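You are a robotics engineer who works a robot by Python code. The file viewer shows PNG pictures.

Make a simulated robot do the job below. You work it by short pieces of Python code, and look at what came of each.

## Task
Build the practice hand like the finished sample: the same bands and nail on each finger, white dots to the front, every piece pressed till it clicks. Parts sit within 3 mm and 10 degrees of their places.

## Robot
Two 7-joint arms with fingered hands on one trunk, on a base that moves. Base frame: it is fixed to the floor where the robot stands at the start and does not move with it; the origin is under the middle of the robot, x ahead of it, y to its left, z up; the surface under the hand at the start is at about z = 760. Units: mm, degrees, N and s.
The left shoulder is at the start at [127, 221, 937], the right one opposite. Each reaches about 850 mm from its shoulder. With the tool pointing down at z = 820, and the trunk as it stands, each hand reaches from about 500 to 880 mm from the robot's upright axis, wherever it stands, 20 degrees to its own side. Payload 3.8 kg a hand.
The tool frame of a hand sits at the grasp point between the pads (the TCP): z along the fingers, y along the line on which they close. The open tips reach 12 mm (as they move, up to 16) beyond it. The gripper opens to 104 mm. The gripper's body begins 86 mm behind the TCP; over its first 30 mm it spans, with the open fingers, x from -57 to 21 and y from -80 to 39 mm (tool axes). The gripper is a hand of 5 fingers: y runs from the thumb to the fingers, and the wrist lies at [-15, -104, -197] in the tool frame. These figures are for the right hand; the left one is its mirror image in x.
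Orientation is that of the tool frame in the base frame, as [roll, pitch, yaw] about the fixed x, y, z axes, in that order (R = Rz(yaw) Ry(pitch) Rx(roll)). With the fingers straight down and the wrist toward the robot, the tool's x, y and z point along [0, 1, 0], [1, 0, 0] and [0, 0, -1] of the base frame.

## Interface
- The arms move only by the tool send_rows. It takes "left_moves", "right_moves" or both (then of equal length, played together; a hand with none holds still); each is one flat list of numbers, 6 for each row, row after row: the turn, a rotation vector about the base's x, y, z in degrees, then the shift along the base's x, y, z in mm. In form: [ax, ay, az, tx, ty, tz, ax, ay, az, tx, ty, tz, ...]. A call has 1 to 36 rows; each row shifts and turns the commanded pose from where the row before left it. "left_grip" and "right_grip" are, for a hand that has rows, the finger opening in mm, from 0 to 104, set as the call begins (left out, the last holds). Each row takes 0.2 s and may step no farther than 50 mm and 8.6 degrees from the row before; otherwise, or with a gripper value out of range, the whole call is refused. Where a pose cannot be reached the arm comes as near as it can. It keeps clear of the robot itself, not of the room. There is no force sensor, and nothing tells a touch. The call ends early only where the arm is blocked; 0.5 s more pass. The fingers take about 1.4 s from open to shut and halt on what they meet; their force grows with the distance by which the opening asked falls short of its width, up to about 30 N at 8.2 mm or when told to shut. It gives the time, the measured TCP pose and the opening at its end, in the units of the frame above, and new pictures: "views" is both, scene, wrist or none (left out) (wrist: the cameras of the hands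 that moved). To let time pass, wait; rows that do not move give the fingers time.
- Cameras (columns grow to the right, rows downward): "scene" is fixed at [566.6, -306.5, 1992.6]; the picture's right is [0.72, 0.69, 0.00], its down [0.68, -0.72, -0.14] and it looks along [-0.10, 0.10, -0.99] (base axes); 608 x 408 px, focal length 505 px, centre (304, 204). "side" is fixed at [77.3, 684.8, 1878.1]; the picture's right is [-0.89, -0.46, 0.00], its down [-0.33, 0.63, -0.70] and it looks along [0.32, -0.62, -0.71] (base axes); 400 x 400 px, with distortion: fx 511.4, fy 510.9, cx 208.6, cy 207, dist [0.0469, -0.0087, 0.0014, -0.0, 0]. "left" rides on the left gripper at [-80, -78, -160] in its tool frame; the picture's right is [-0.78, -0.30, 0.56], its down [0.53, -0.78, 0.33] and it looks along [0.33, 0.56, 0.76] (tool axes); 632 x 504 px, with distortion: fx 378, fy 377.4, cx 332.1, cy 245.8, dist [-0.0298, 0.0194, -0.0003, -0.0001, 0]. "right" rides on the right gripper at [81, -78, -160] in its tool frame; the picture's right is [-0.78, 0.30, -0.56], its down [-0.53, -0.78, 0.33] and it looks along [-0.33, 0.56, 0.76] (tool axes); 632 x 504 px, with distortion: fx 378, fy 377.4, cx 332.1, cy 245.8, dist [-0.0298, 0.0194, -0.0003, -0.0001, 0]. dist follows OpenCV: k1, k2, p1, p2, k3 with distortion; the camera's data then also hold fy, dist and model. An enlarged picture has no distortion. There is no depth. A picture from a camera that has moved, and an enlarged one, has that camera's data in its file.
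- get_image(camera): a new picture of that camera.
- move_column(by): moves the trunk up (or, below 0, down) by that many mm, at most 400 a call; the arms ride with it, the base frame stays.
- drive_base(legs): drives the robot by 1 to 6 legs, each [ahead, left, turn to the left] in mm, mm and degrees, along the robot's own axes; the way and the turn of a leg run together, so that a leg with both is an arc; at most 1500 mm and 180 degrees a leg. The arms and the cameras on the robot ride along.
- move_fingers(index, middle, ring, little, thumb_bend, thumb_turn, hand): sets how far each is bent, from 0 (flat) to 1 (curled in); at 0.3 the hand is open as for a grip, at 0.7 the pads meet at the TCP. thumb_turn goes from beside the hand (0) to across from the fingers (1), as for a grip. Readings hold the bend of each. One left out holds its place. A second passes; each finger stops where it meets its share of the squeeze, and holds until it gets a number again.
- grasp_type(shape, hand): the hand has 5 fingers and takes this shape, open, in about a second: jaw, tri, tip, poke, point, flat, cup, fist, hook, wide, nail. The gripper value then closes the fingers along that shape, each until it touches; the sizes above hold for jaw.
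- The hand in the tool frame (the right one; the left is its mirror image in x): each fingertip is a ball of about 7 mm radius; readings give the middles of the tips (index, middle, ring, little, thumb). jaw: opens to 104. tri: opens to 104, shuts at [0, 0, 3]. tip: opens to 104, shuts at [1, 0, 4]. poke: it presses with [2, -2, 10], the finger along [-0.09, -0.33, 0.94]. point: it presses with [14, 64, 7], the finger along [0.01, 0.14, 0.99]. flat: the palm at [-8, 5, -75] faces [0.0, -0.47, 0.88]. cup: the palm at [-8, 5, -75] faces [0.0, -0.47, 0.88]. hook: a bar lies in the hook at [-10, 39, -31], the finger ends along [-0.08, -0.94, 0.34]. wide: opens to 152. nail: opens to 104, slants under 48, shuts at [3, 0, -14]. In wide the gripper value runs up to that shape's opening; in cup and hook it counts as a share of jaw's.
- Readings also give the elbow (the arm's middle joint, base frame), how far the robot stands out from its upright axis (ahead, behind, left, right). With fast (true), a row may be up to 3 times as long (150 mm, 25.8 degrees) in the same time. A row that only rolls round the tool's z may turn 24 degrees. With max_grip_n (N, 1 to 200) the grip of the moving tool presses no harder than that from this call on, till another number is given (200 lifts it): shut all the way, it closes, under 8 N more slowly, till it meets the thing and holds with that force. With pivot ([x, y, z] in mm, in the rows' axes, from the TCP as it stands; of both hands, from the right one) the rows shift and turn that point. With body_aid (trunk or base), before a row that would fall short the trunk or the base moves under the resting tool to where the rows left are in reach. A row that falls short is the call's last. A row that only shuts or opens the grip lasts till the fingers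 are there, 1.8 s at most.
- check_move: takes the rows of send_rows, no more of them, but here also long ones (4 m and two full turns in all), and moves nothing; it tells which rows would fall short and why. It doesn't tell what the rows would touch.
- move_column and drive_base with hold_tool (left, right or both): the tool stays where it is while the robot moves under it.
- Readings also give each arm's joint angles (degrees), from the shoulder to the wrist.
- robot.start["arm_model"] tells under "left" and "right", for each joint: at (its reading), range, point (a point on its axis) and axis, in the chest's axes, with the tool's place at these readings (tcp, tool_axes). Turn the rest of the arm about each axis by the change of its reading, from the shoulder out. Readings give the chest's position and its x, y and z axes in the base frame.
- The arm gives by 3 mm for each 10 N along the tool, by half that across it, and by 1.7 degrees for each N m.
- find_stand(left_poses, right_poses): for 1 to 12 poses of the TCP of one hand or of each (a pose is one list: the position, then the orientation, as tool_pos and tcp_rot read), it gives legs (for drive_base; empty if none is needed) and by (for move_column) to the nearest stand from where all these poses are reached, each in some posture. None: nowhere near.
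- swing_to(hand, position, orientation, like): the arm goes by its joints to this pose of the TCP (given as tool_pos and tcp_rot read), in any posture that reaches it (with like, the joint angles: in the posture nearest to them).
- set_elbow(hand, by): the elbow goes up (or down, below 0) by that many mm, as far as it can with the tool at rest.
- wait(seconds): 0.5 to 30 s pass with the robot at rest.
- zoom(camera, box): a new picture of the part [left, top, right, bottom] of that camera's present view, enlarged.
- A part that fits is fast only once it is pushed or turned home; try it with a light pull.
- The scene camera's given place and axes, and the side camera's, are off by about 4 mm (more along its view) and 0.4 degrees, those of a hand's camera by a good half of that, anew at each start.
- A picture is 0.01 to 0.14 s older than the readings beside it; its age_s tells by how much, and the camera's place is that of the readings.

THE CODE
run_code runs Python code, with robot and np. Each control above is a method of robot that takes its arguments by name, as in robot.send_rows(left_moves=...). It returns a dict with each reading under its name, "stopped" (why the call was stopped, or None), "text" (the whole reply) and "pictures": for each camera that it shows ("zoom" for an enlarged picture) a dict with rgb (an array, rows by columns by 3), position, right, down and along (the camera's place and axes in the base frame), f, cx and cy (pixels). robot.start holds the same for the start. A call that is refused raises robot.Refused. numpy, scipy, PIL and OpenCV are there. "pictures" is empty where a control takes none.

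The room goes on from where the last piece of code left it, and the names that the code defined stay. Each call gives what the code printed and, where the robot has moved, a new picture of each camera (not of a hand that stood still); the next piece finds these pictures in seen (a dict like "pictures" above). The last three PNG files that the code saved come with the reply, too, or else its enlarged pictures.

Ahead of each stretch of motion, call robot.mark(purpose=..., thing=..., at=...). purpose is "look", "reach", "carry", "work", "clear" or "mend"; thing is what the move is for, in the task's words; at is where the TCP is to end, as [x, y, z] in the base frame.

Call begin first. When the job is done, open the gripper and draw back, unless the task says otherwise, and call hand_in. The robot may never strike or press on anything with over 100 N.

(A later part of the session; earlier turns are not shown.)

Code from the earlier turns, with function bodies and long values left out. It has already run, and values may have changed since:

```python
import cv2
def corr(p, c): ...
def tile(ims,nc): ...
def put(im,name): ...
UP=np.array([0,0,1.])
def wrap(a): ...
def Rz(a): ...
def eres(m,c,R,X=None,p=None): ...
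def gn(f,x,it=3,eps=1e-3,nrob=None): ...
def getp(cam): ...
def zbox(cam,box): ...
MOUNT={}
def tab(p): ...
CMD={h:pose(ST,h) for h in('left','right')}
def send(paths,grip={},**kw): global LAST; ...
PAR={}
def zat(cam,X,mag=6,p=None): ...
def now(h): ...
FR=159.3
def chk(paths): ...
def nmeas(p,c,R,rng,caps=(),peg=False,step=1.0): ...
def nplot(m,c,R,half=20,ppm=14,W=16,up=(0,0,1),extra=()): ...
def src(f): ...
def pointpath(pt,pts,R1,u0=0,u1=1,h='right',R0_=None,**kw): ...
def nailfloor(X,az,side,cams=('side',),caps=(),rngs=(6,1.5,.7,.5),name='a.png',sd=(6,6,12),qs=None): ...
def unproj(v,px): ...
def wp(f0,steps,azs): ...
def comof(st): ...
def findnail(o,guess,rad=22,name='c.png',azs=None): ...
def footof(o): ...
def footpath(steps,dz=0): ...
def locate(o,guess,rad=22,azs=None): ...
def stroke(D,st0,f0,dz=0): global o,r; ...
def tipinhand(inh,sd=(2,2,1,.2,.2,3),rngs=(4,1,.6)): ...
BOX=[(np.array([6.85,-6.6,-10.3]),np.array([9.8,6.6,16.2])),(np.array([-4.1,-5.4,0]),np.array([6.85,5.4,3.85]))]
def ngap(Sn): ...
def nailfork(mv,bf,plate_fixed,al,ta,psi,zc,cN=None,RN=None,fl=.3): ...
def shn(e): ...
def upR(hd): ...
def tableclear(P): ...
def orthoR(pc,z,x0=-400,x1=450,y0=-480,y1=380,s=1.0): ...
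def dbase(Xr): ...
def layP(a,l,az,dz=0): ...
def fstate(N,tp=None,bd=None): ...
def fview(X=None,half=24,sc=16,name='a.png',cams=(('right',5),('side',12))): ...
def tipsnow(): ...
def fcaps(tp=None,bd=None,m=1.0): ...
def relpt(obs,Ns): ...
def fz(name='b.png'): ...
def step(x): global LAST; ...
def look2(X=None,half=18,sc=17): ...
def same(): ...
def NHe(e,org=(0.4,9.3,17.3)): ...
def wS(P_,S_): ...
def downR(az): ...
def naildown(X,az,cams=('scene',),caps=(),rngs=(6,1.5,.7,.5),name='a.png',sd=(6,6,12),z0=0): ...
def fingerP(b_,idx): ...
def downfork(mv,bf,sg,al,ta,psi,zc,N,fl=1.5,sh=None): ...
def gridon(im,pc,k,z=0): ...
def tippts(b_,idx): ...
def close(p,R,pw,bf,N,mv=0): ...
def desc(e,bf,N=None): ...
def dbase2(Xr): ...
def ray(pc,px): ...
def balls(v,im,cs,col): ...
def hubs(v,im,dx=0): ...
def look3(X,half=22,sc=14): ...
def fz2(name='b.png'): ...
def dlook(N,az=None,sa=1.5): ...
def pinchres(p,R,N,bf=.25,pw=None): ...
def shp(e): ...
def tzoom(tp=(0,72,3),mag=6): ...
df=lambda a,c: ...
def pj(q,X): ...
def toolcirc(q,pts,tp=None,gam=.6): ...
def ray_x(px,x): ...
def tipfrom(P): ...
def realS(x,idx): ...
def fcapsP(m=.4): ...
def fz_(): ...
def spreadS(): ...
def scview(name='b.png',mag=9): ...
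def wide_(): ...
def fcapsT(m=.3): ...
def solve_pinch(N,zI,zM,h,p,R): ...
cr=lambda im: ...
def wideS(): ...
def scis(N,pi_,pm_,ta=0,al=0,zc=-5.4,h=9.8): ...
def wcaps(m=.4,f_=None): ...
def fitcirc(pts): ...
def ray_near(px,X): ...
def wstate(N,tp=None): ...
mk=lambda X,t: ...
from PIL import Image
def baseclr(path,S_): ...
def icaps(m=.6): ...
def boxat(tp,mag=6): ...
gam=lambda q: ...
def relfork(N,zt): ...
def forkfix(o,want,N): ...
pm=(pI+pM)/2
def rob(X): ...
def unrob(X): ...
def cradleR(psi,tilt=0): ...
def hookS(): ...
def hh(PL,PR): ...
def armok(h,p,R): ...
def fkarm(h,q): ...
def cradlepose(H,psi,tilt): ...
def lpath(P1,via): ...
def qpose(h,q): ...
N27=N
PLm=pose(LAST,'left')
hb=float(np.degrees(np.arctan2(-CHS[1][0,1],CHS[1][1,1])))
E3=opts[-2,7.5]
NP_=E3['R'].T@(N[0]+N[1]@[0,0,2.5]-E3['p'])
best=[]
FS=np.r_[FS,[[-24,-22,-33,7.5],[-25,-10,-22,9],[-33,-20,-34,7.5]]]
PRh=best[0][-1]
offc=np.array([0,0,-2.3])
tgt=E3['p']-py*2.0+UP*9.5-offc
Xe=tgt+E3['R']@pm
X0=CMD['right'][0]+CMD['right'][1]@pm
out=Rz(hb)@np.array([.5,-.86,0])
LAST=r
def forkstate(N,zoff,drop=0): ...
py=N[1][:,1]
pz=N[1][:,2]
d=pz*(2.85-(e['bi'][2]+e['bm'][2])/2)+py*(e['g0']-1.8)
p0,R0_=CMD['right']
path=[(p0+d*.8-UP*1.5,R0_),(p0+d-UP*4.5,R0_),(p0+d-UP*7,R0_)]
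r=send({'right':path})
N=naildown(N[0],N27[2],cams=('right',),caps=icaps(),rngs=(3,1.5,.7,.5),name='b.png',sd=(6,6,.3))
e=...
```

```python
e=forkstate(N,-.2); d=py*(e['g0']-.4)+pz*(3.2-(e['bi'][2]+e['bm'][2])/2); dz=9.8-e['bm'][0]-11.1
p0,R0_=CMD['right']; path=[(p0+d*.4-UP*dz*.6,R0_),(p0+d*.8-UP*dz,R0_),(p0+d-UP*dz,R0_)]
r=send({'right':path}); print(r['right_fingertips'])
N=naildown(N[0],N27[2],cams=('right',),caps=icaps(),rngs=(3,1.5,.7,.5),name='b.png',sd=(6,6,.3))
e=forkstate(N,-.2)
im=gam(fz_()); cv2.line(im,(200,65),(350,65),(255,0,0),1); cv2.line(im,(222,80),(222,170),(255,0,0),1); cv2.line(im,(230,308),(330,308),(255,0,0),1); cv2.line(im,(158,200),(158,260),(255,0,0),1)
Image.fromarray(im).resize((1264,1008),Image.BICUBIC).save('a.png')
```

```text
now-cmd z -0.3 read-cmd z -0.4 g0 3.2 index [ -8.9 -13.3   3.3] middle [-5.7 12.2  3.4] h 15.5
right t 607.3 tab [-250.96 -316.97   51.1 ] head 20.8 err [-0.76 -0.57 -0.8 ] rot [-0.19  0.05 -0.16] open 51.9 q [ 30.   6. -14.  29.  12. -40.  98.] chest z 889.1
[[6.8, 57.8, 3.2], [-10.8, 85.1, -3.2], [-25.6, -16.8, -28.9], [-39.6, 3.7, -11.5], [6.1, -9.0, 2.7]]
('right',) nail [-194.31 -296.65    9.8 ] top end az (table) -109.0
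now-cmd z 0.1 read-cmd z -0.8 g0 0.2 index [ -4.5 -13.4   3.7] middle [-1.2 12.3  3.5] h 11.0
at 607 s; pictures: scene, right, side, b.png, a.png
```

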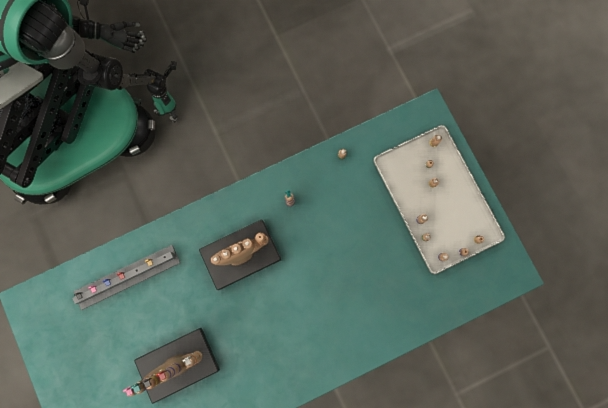

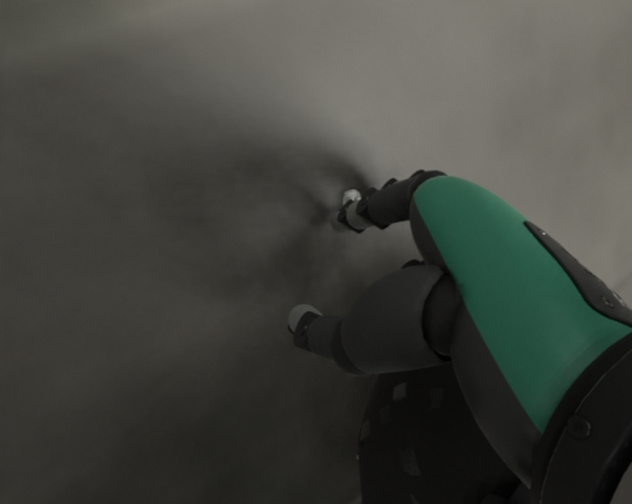

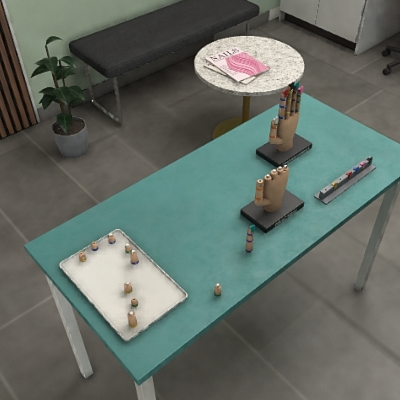

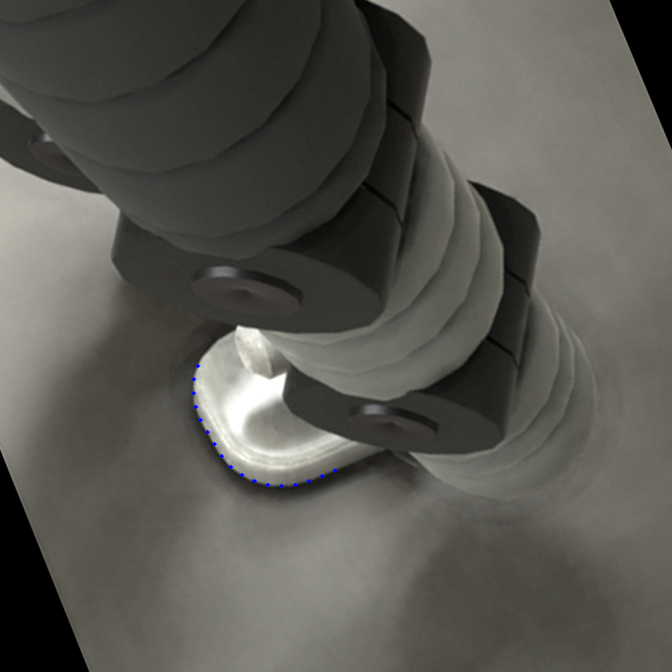

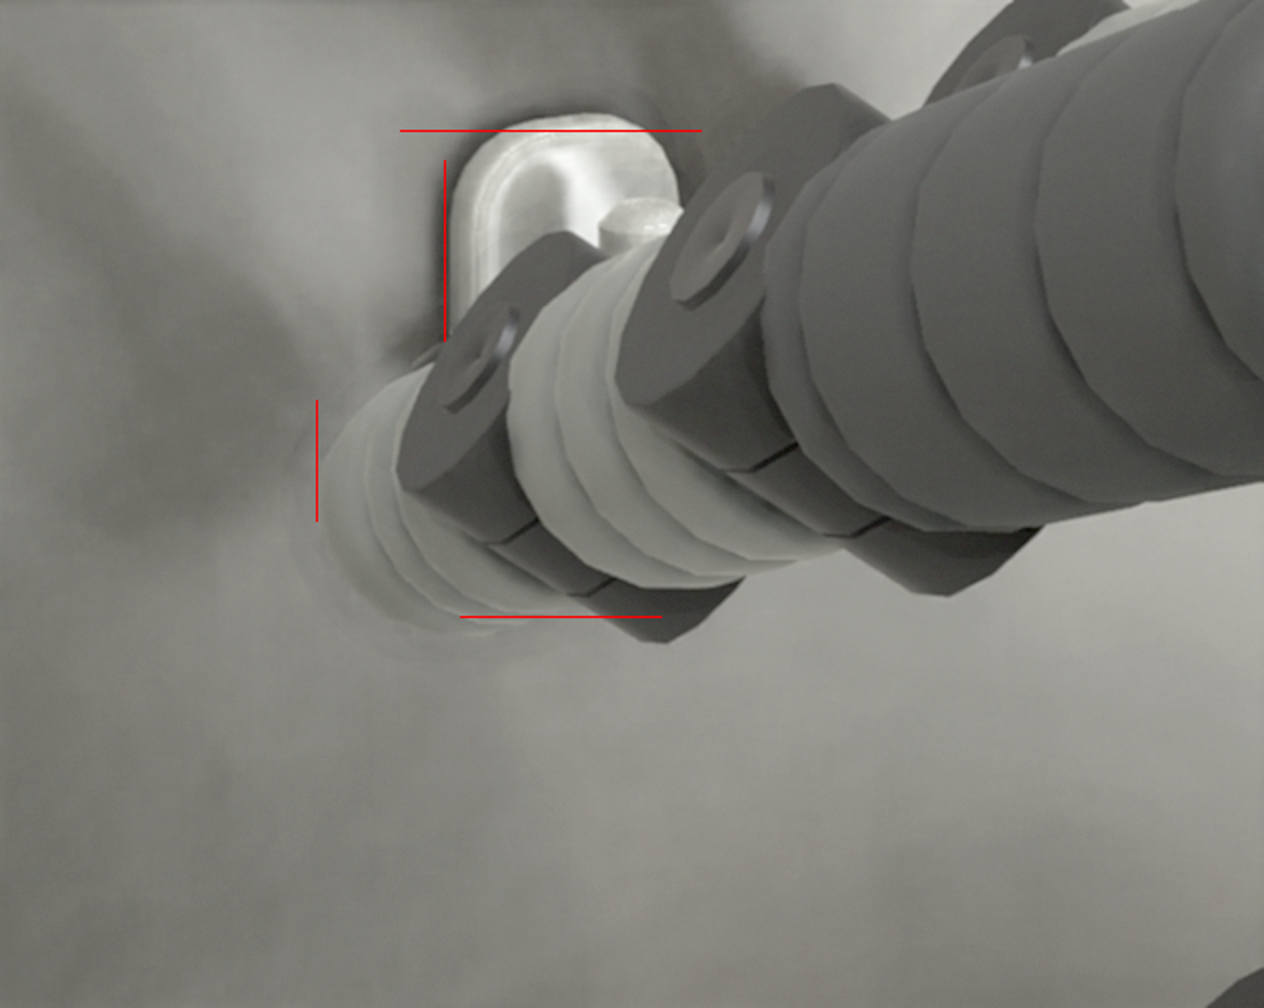

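```python
p0,R0_=CMD['right']; d=-pz*1.6+py*.4
r=send({'right':[(p0+d,R0_)]}); Z=[fz_()]
r=robot.move_fingers(middle=.215,hand='right'); LAST=r; print(r['right_fingertips'][:2],r['right_bend']); Z.append(fz_())
for k in range(2):
    r=robot.wait(seconds=.8); LAST=r; print(r['right_fingertips'][:2],r['right_bend'][:2]); Z.append(fz_())
def refl(q):
    im=gam(q); cv2.line(im,(200,94),(350,94),(255,0,0),1); cv2.line(im,(212,110),(212,190),(255,0,0),1); cv2.line(im,(200,337),(330,337),(255,0,0),1); cv2.line(im,(153,220),(153,290),(255,0,0),1); cv2.line(im,(290,323),(350,323),(0,255,0),1); return im
put(tile([refl(z) for z in Z],2),'a.png')
```

```text
right t 607.9 tab [-249.42 -315.11   52.6 ] head 20.8 err [-0.12 -0.08  0.7 ] rot [-0.19  0.05 -0.16] open 51.9 q [ 30.   6. -13.  28.  12. -40.  98.] chest z 889.0
[[6.8, 57.8, 3.2], [-11.0, 78.4, 0.3]] [0.31, 0.18, 0.86, 0.71, 0.71, 0.98]
[[6.8, 57.8, 3.2], [-10.6, 77.5, 1.6]] [0.31, 0.19]
[[6.8, 57.8, 3.2], [-10.6, 77.5, 1.6]] [0.31, 0.19]
at 612 s; pictures: scene, side, a.png
```

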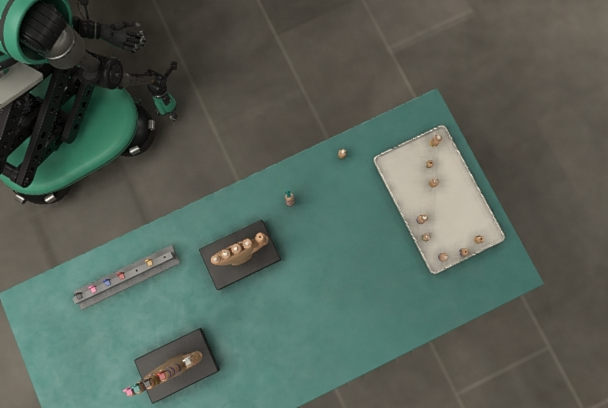

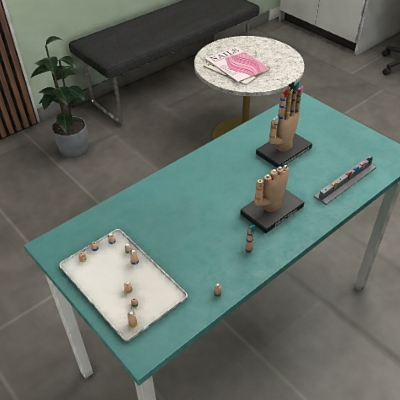

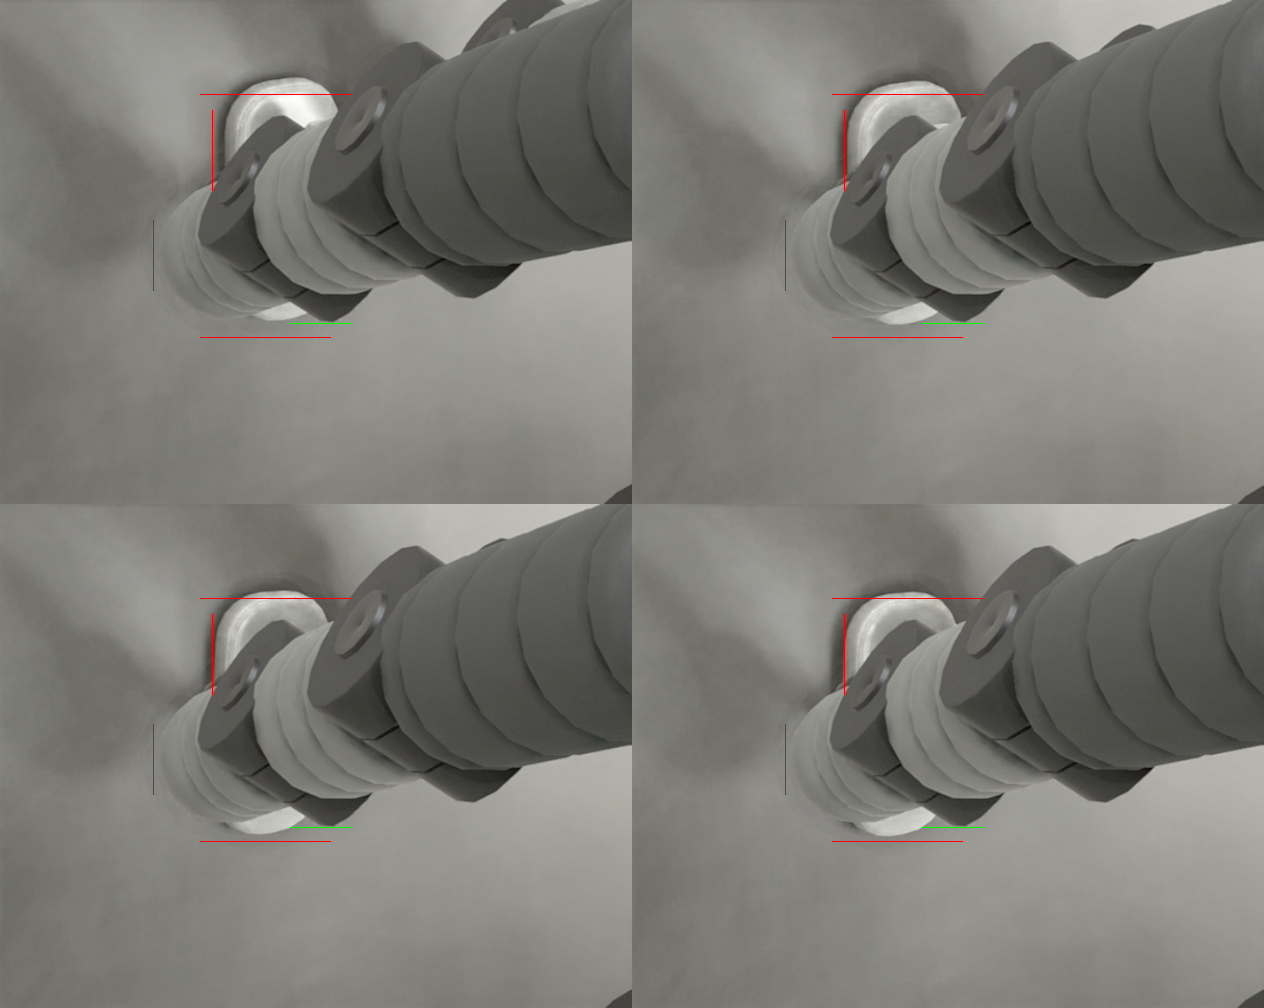

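```python
Z=[]
for k in range(2):
    r=robot.wait(seconds=.8); LAST=r; print(r['right_fingertips'][:2],r['right_bend'][:2]); Z.append(fz_())
put(tile([refl(z) for z in Z]+[df(Z[0],Z[1])],3),'a.png')
p0,R0_=CMD['right']; keep=CMD['right']; CMD['right']=(p0+UP*7,R0_)
X0=p0+UP*7+R0_@NP_; Xe=PRh[0]+PRh[1]@NP_+UP*25
fw_=Rz(hb)@np.array([1,-.35,0])
TP=pointpath(NP_,[X0+UP*70+fw_*25,X0+(Xe-X0)*[.55,.35,0]+fw_*70+UP*300,Xe+UP*45+(X0-Xe)*[.1,.1,0],Xe],PRh[1],u0=.2,u1=.8,vmax=26,wmax=3,acc=6,v0=6,v1=5)
print(len(TP),'base',baseclr(TP,FS),'hands',[round(hh(PLm,P_)[0]) for P_ in TP]); print([rob(P_[0]+P_[1]@NP_).round().tolist() for P_ in TP])
CMD['right']=keep
```

```text
[[6.8, 57.8, 3.2], [-10.6, 77.5, 1.6]] [0.31, 0.19]
[[6.8, 57.8, 3.2], [-10.6, 77.5, 1.6]] [0.31, 0.19]
20 base [26, 30, 26, 30, 36, 45, 57, 73, 81, 89, 100, 112, 122, 133, 142, 151, 160, 168, 173, 175] hands [88, 87, 86, 82, 77, 71, 63, 46, 27, 13, 2, 2, 21, 20, 22, 29, 31, 30, 23, 20]
[[252.0, -274.0, 25.0], [257.0, -273.0, 38.0], [264.0, -271.0, 56.0], [273.0, -267.0, 78.0], [283.0, -262.0, 100.0], [292.0, -255.0, 122.0], [302.0, -248.0, 143.0], [311.0, -240.0, 164.0], [321.0, -231.0, 185.0], [330.0, -222.0, 206.0], [339.0, -211.0, 226.0], [348.0, -200.0, 246.0], [357.0, -187.0, 265.0], [366.0, -174.0, 283.0], [376.0, -158.0, 300.0], [384.0, -142.0, 312.0], [390.0, -126.0, 317.0], [396.0, -113.0, 314.0], [399.0, -106.0, 307.0], [401.0, -104.0, 302.0]]
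at 618 s; pictures: scene, side, a.png
```

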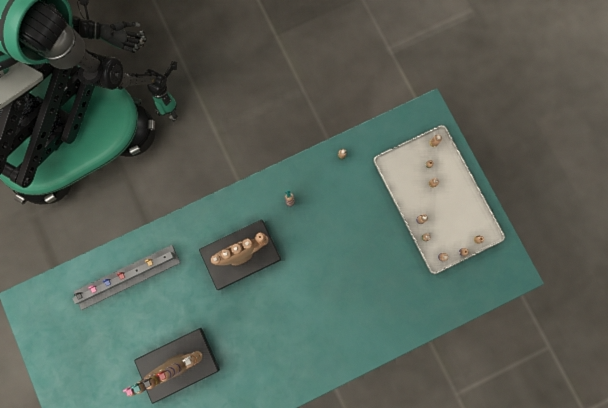

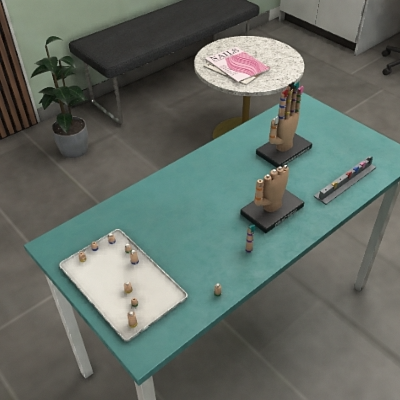

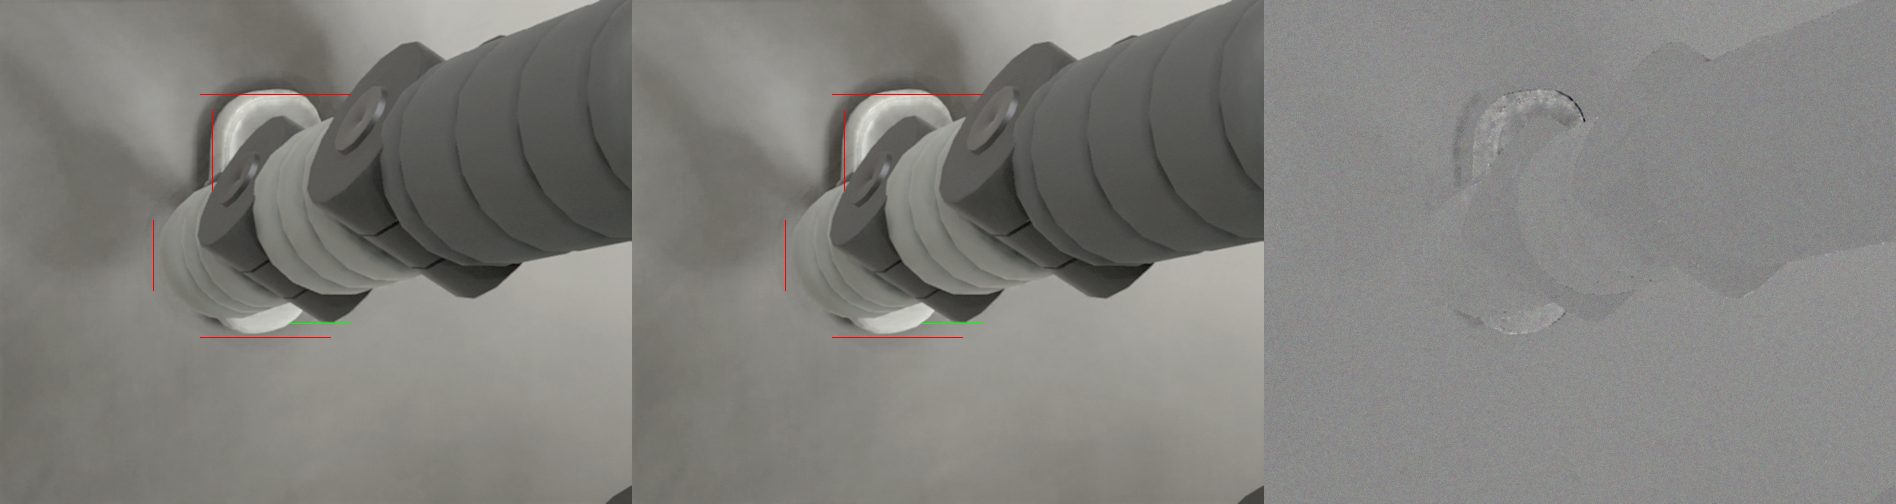

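```python
keep=CMD['right']; CMD['right']=(p0+UP*7,R0_)
TP=pointpath(NP_,[X0+UP*110+fw_*20,X0+(Xe-X0)*[.25,.05,0]+fw_*45+UP*370,Xe+UP*60+(X0-Xe)*[.12,.12,0],Xe],PRh[1],u0=.2,u1=.75,vmax=27,wmax=3,acc=6,v0=6,v1=5)
print(len(TP),'base',min(baseclr(TP,FS)),'hands',[round(hh(PLm,P_)[0]) for P_ in TP]); print([rob(P_[0]+P_[1]@NP_).round().tolist() for P_ in TP[::2]])
CMD['right']=keep
print(chk({'right':[(p0+UP*k,R0_) for k in (1.5,4,7)]+TP+[(PRh[0]+UP*12,PRh[1]),PRh]}))
```

```text
21 base 20 hands [89, 90, 90, 88, 92, 94, 83, 70, 59, 52, 45, 47, 57, 60, 54, 46, 40, 35, 28, 23, 20]
[[251.0, -274.0, 26.0], [257.0, -274.0, 60.0], [267.0, -269.0, 111.0], [278.0, -261.0, 161.0], [291.0, -249.0, 210.0], [307.0, -232.0, 257.0], [327.0, -207.0, 299.0], [351.0, -174.0, 329.0], [379.0, -135.0, 334.0], [395.0, -111.0, 316.0], [401.0, -104.0, 302.0]]
True
at 620 s; pictures: scene, side
```

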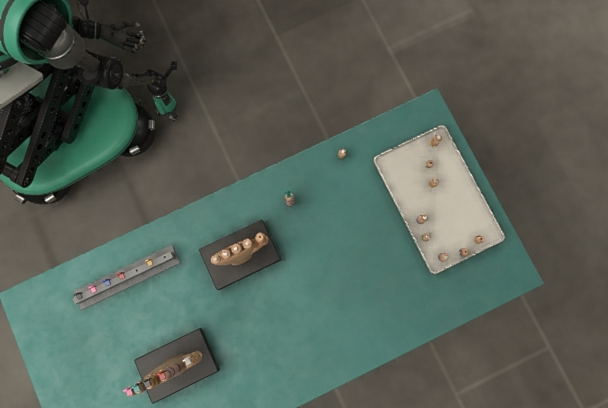

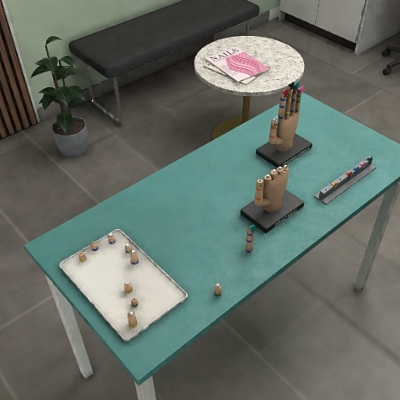

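```python
robot.mark(purpose='mend',thing='white nail',at=[float(v) for v in PRh[0]])
Z=[fz_()]
r=send({'right':[(p0+UP*k,R0_) for k in (1.5,4,7)]}); print(r['right_fingertips'][:2],r['right_bend'][:2]); Z.append(fz_())
r=robot.wait(seconds=1); LAST=r; print(r['right_fingertips'][:2]); Z.append(fz_())
put(tile([refl(z) for z in Z]+[df(Z[0],Z[1]),df(Z[1],Z[2])],3),'a.png')
```

```text
right t 620.5 tab [-248.74 -314.64   59.7 ] head 20.7 err [0.55 0.39 0.8 ] rot [-0.14 -0.03 -0.23] open 51.6 q [ 26.   7. -13.  36.  12. -44.  99.] chest z 889.1
[[6.8, 57.8, 3.2], [-10.6, 77.5, 1.6]] [0.31, 0.19]
[[6.8, 57.8, 3.2], [-10.6, 77.5, 1.6]]
at 622 s; pictures: scene, right, side, a.png
```

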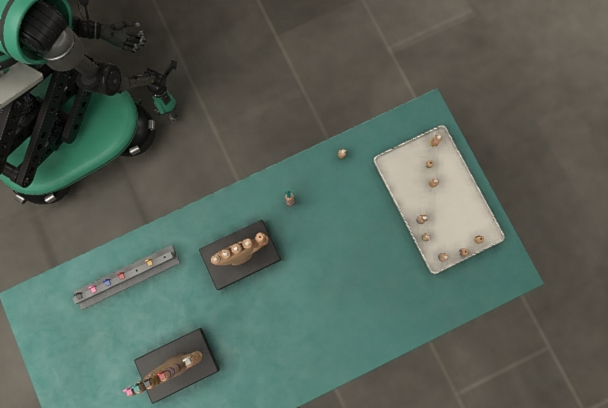

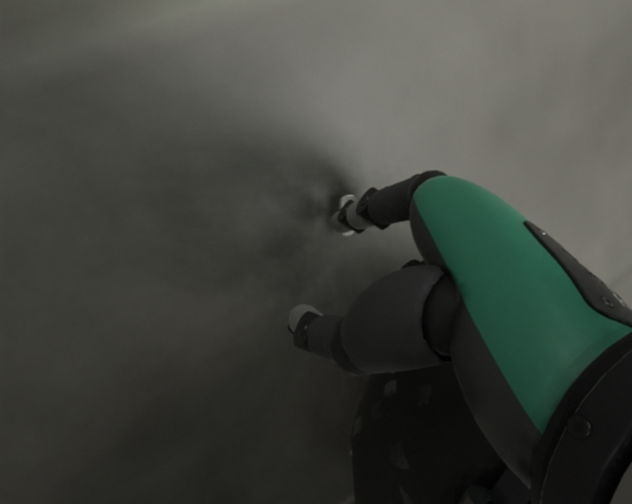

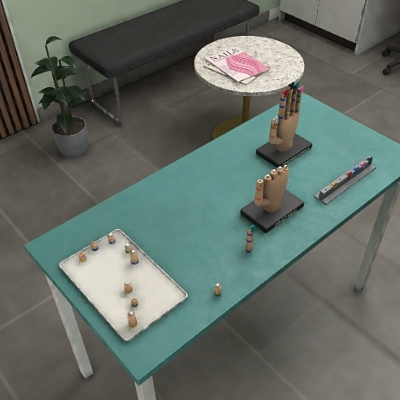

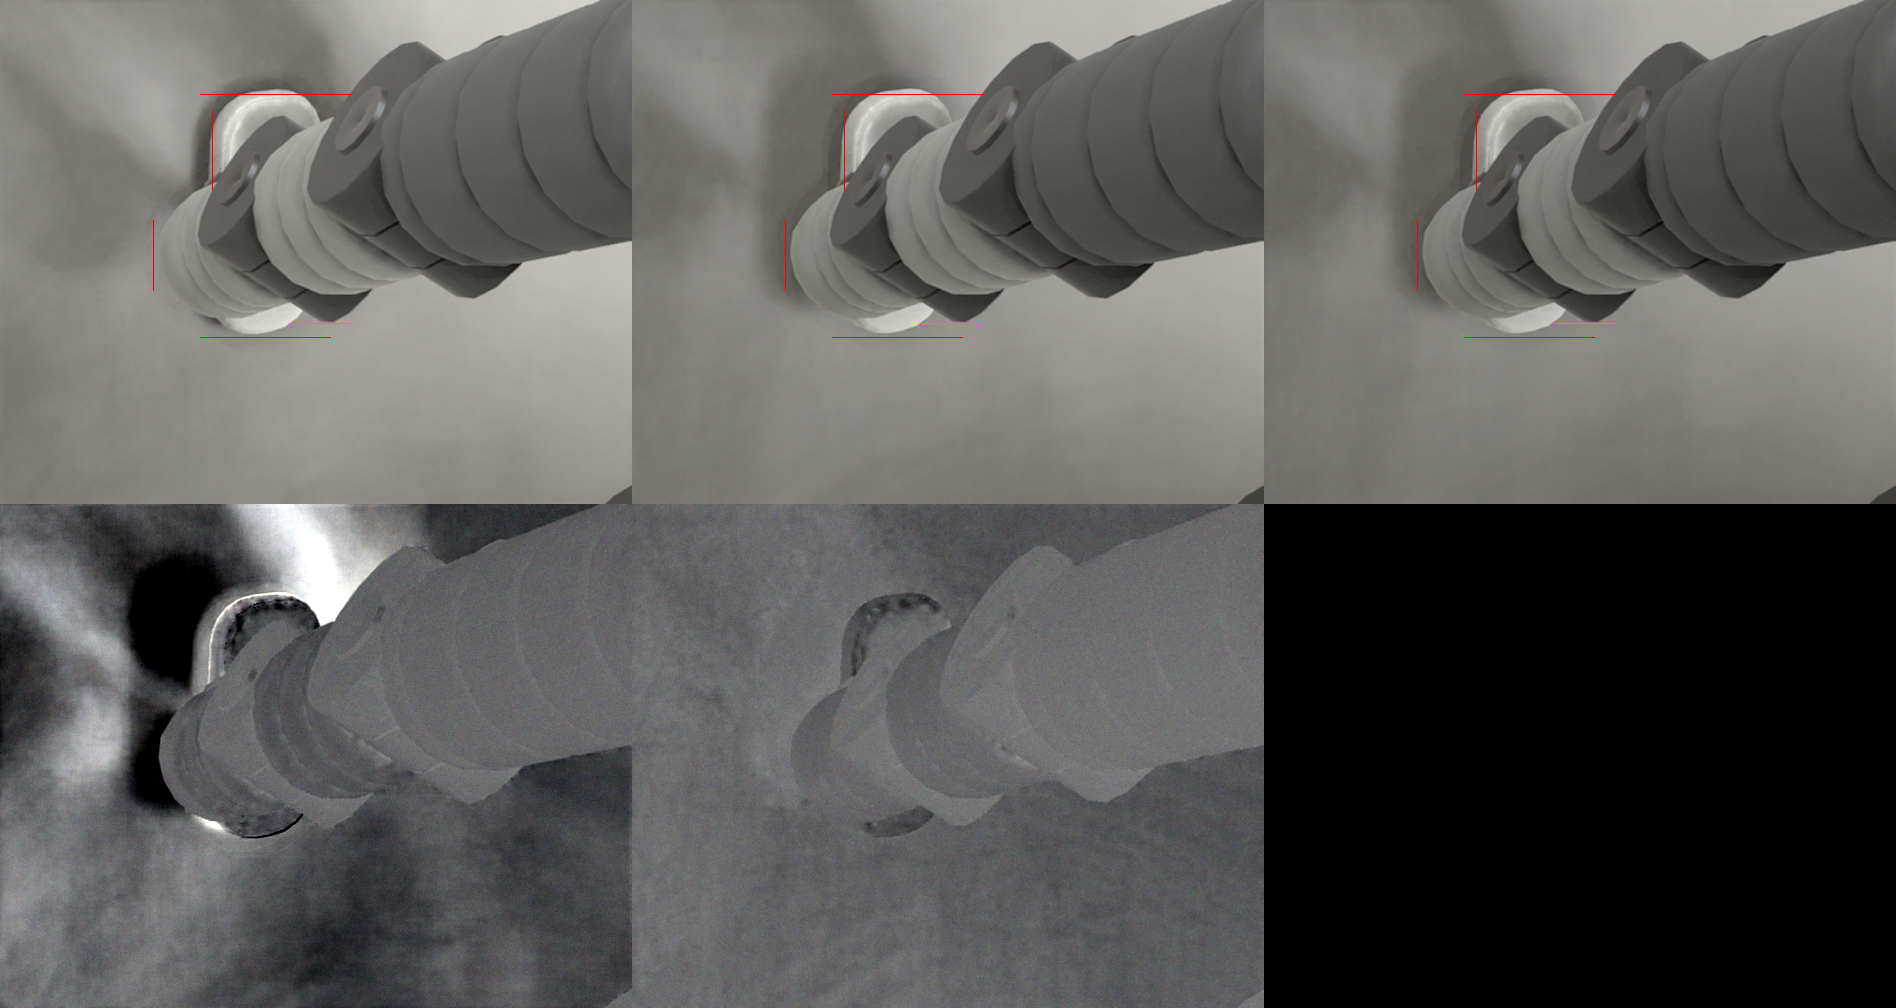

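```python
r=send({'right':TP}); print(r['right_fingertips'][:2],r['right_bend'][:2])
z1=fz_(); put(tile([refl(z1)],1),'a.png')
q=zbox('right',[240,110,460,286]); pc=corr(q,PAR['right']); im=gam(q)
for X,col in [(PLm[0]+PLm[1]@np.array(t),(255,0,0)) for t in LAST['left_fingertips']]+[(PLm[0]+PLm[1]@np.array([10,50,-42.]),(0,255,0))]:
    u,s=pj(pc,X); cv2.circle(im,(int(u[0]),int(u[1])),int(s*3),col,1)
Image.fromarray(im).resize((1264,1008),Image.BICUBIC).save('b.png')
```

```text
right t 626.3 tab [-478.86 -279.94  339.2 ] head 11.4 err [ 0.78 -1.71 -2.  ] rot [-0.18  0.21  0.19] open 51.6 q [  45.   14.  -39.   83.   38. -107.  132.] chest z 889.6
[[6.8, 57.8, 3.2], [-10.6, 77.5, 1.6]] [0.31, 0.19]
at 626 s; pictures: scene, right, side, a.png, b.png
```

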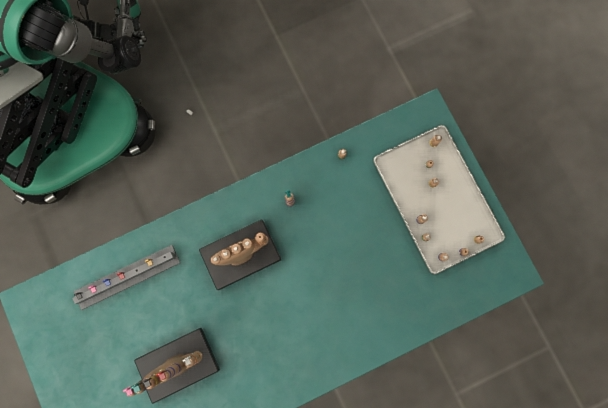

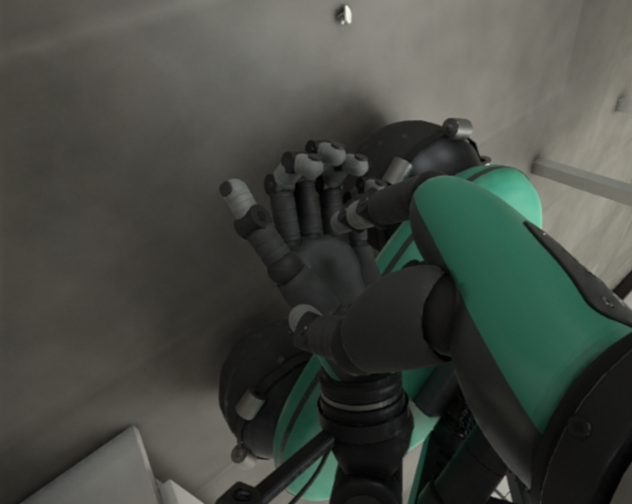

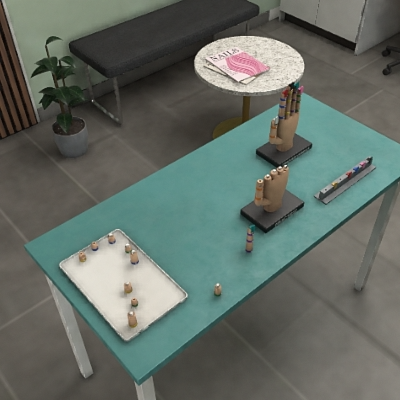

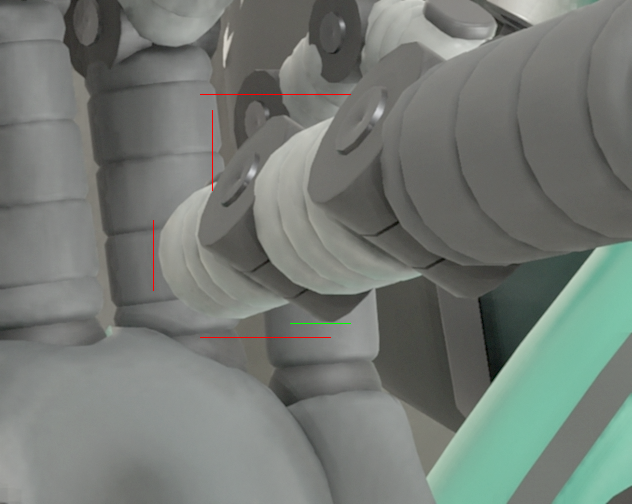

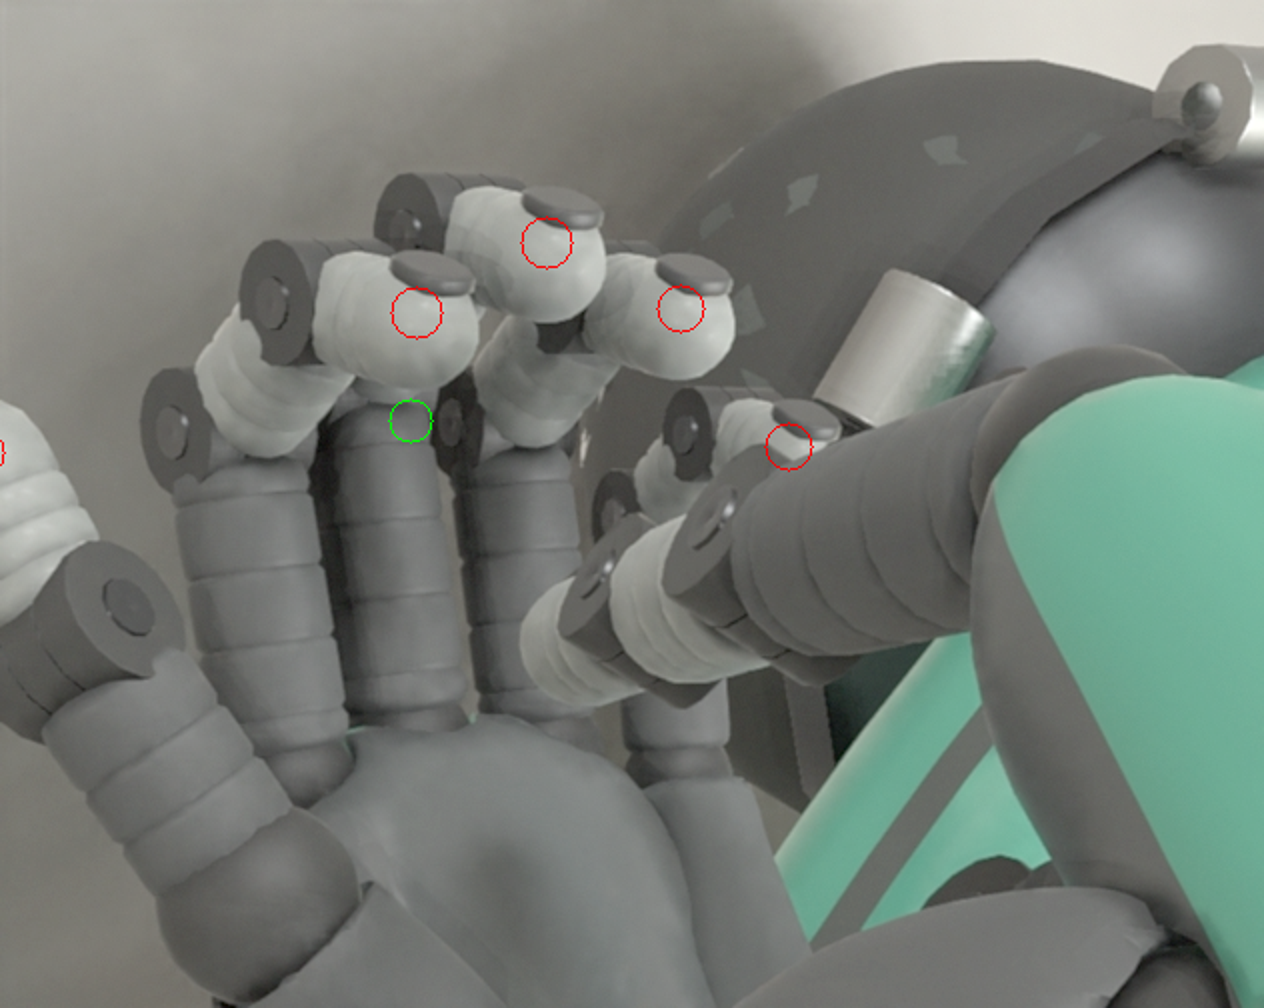

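```python
q=getp('scene'); o_,d_=unproj(corr(q,PAR['scene']),np.array([189.7,112.])); X=o_+d_*((7-o_[2])/d_[2]); print(tab(X),rob(X))
qs=[zat('scene',X,mag=12),zat('right',X,mag=8),zat('left',X,mag=8)]
put(tile([cv2.resize(gam(q),(632,504)) for q in qs],3),'a.png')
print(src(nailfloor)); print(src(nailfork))
```

```text
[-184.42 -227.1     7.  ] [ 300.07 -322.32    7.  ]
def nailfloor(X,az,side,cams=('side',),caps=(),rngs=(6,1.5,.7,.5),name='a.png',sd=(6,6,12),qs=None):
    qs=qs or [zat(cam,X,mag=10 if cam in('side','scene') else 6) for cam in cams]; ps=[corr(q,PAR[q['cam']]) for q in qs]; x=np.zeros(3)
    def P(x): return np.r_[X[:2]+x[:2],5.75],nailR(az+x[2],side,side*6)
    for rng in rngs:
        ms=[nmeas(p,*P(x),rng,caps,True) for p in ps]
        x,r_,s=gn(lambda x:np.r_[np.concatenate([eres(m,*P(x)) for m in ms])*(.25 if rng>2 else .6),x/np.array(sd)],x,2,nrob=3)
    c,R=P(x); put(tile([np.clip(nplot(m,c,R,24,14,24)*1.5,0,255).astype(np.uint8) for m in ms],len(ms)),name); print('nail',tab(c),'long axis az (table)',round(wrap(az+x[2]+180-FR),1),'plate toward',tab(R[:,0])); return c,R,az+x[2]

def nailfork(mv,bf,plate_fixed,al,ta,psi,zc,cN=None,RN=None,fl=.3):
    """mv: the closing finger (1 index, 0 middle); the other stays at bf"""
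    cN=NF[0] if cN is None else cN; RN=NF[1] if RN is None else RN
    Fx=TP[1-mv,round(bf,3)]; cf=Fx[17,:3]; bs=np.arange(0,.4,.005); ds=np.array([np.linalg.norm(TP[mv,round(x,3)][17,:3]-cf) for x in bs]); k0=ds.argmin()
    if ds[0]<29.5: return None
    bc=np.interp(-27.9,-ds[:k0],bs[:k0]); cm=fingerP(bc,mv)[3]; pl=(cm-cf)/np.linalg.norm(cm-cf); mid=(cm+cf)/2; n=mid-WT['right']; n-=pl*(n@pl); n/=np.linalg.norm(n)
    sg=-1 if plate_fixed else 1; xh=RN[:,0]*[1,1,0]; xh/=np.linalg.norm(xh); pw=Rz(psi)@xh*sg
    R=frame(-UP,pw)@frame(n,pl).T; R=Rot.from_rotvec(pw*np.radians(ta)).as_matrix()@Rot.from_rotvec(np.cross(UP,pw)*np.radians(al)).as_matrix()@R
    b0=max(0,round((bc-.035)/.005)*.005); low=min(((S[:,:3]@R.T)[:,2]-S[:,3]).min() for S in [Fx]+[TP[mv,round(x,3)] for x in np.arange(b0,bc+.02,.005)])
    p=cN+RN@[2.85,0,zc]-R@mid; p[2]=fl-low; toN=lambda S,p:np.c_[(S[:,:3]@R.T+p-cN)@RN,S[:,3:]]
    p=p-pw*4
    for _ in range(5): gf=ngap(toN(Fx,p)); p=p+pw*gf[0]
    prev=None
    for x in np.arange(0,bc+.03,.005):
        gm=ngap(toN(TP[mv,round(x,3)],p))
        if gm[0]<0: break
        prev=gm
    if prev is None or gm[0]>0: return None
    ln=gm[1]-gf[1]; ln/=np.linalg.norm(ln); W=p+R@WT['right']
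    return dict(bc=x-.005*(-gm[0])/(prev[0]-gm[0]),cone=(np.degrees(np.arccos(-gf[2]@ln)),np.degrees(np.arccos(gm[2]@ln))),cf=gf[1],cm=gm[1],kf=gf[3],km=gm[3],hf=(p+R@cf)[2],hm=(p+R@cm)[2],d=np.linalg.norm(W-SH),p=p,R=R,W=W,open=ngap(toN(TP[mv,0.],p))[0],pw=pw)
at 626 s; pictures: a.png
```

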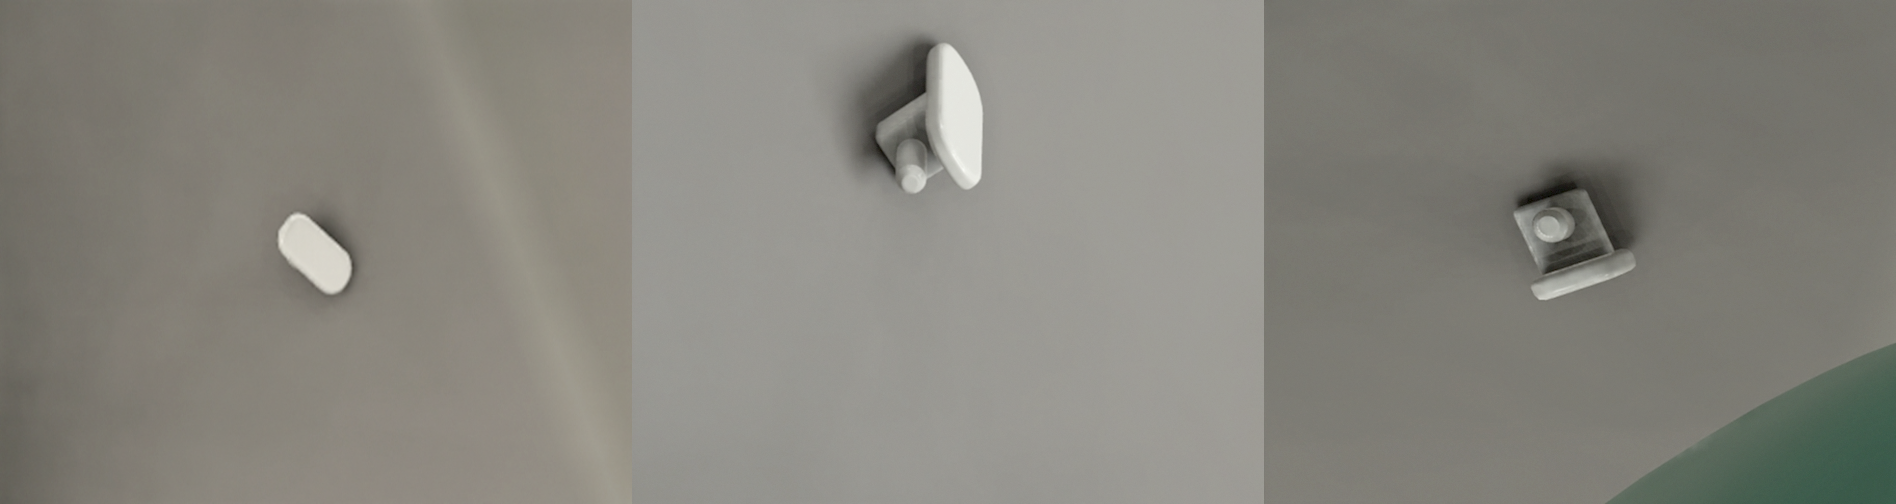

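```python
def upR(az,t=41.6):
    h=np.array([np.cos(np.radians(az)),np.sin(np.radians(az)),0]); c,s=np.cos(np.radians(t)),np.sin(np.radians(t)); z=c*h-s*UP; x=s*h+c*UP; return np.c_[x,np.cross(z,x),z]
def nailup(X,az,t=41.6,cams=('right',),caps=(),rngs=(6,1.5,.7,.5),name='a.png',sd=(6,6,12,2)):
    qs=[zat(cam,X+UP*4,mag=10 if cam in('side','scene') else 6) for cam in cams]; ps=[corr(q,PAR[q['cam']]) for q in qs]; x=np.zeros(4)
    def P(x): return np.r_[X[:2]+x[:2],5.5],upR(az+x[2],t+x[3])
    for rng in rngs:
        ms=[nmeas(p,*P(x),rng,caps,True) for p in ps]
        x,r_,s=gn(lambda x:np.r_[np.concatenate([eres(m,*P(x)) for m in ms])*(.25 if rng>2 else .6),x/np.array(sd)],x,2,nrob=3)
    c,R=P(x); put(tile([np.clip(nplot(m,c,R,24,14,24)*1.4,0,255).astype(np.uint8) for m in ms],len(ms)),name); print(cams,'nail',tab(c),'top end az (table)',round(wrap(az+x[2]+180-FR),1),'tilt',round(t+x[3],1)); return c,R,az+x[2],t+x[3]
X=np.r_[X[:2],5.5]
Ns=nailup(X-Rz(-6)@[7,0,0],-6,cams=('scene',),name='a.png',sd=(8,8,15,.2))
Nr=nailup(Ns[0],Ns[2],cams=('right',),name='b.png',rngs=(8,3,1.5,.7,.5),sd=(10,10,15,3))
Nl=nailup(Ns[0],Ns[2],cams=('left',),name='c.png',rngs=(8,3,1.5,.7,.5),sd=(10,10,15,3))
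print(BOX)
```

```text
('scene',) nail [-189.8  -231.14    5.5 ] top end az (table) 29.8 tilt 41.6
('right',) nail [-191.94 -232.69    5.5 ] top end az (table) 31.8 tilt 41.9
('left',) nail [-189.23 -231.      5.5 ] top end az (table) 32.0 tilt 42.2
[(array([  6.85,  -6.6 , -10.3 ]), array([ 9.8,  6.6, 16.2])), (array([-4.1, -5.4,  0. ]), array([6.85, 5.4 , 3.85]))]
at 626 s; pictures: a.png, b.png, c.png
```

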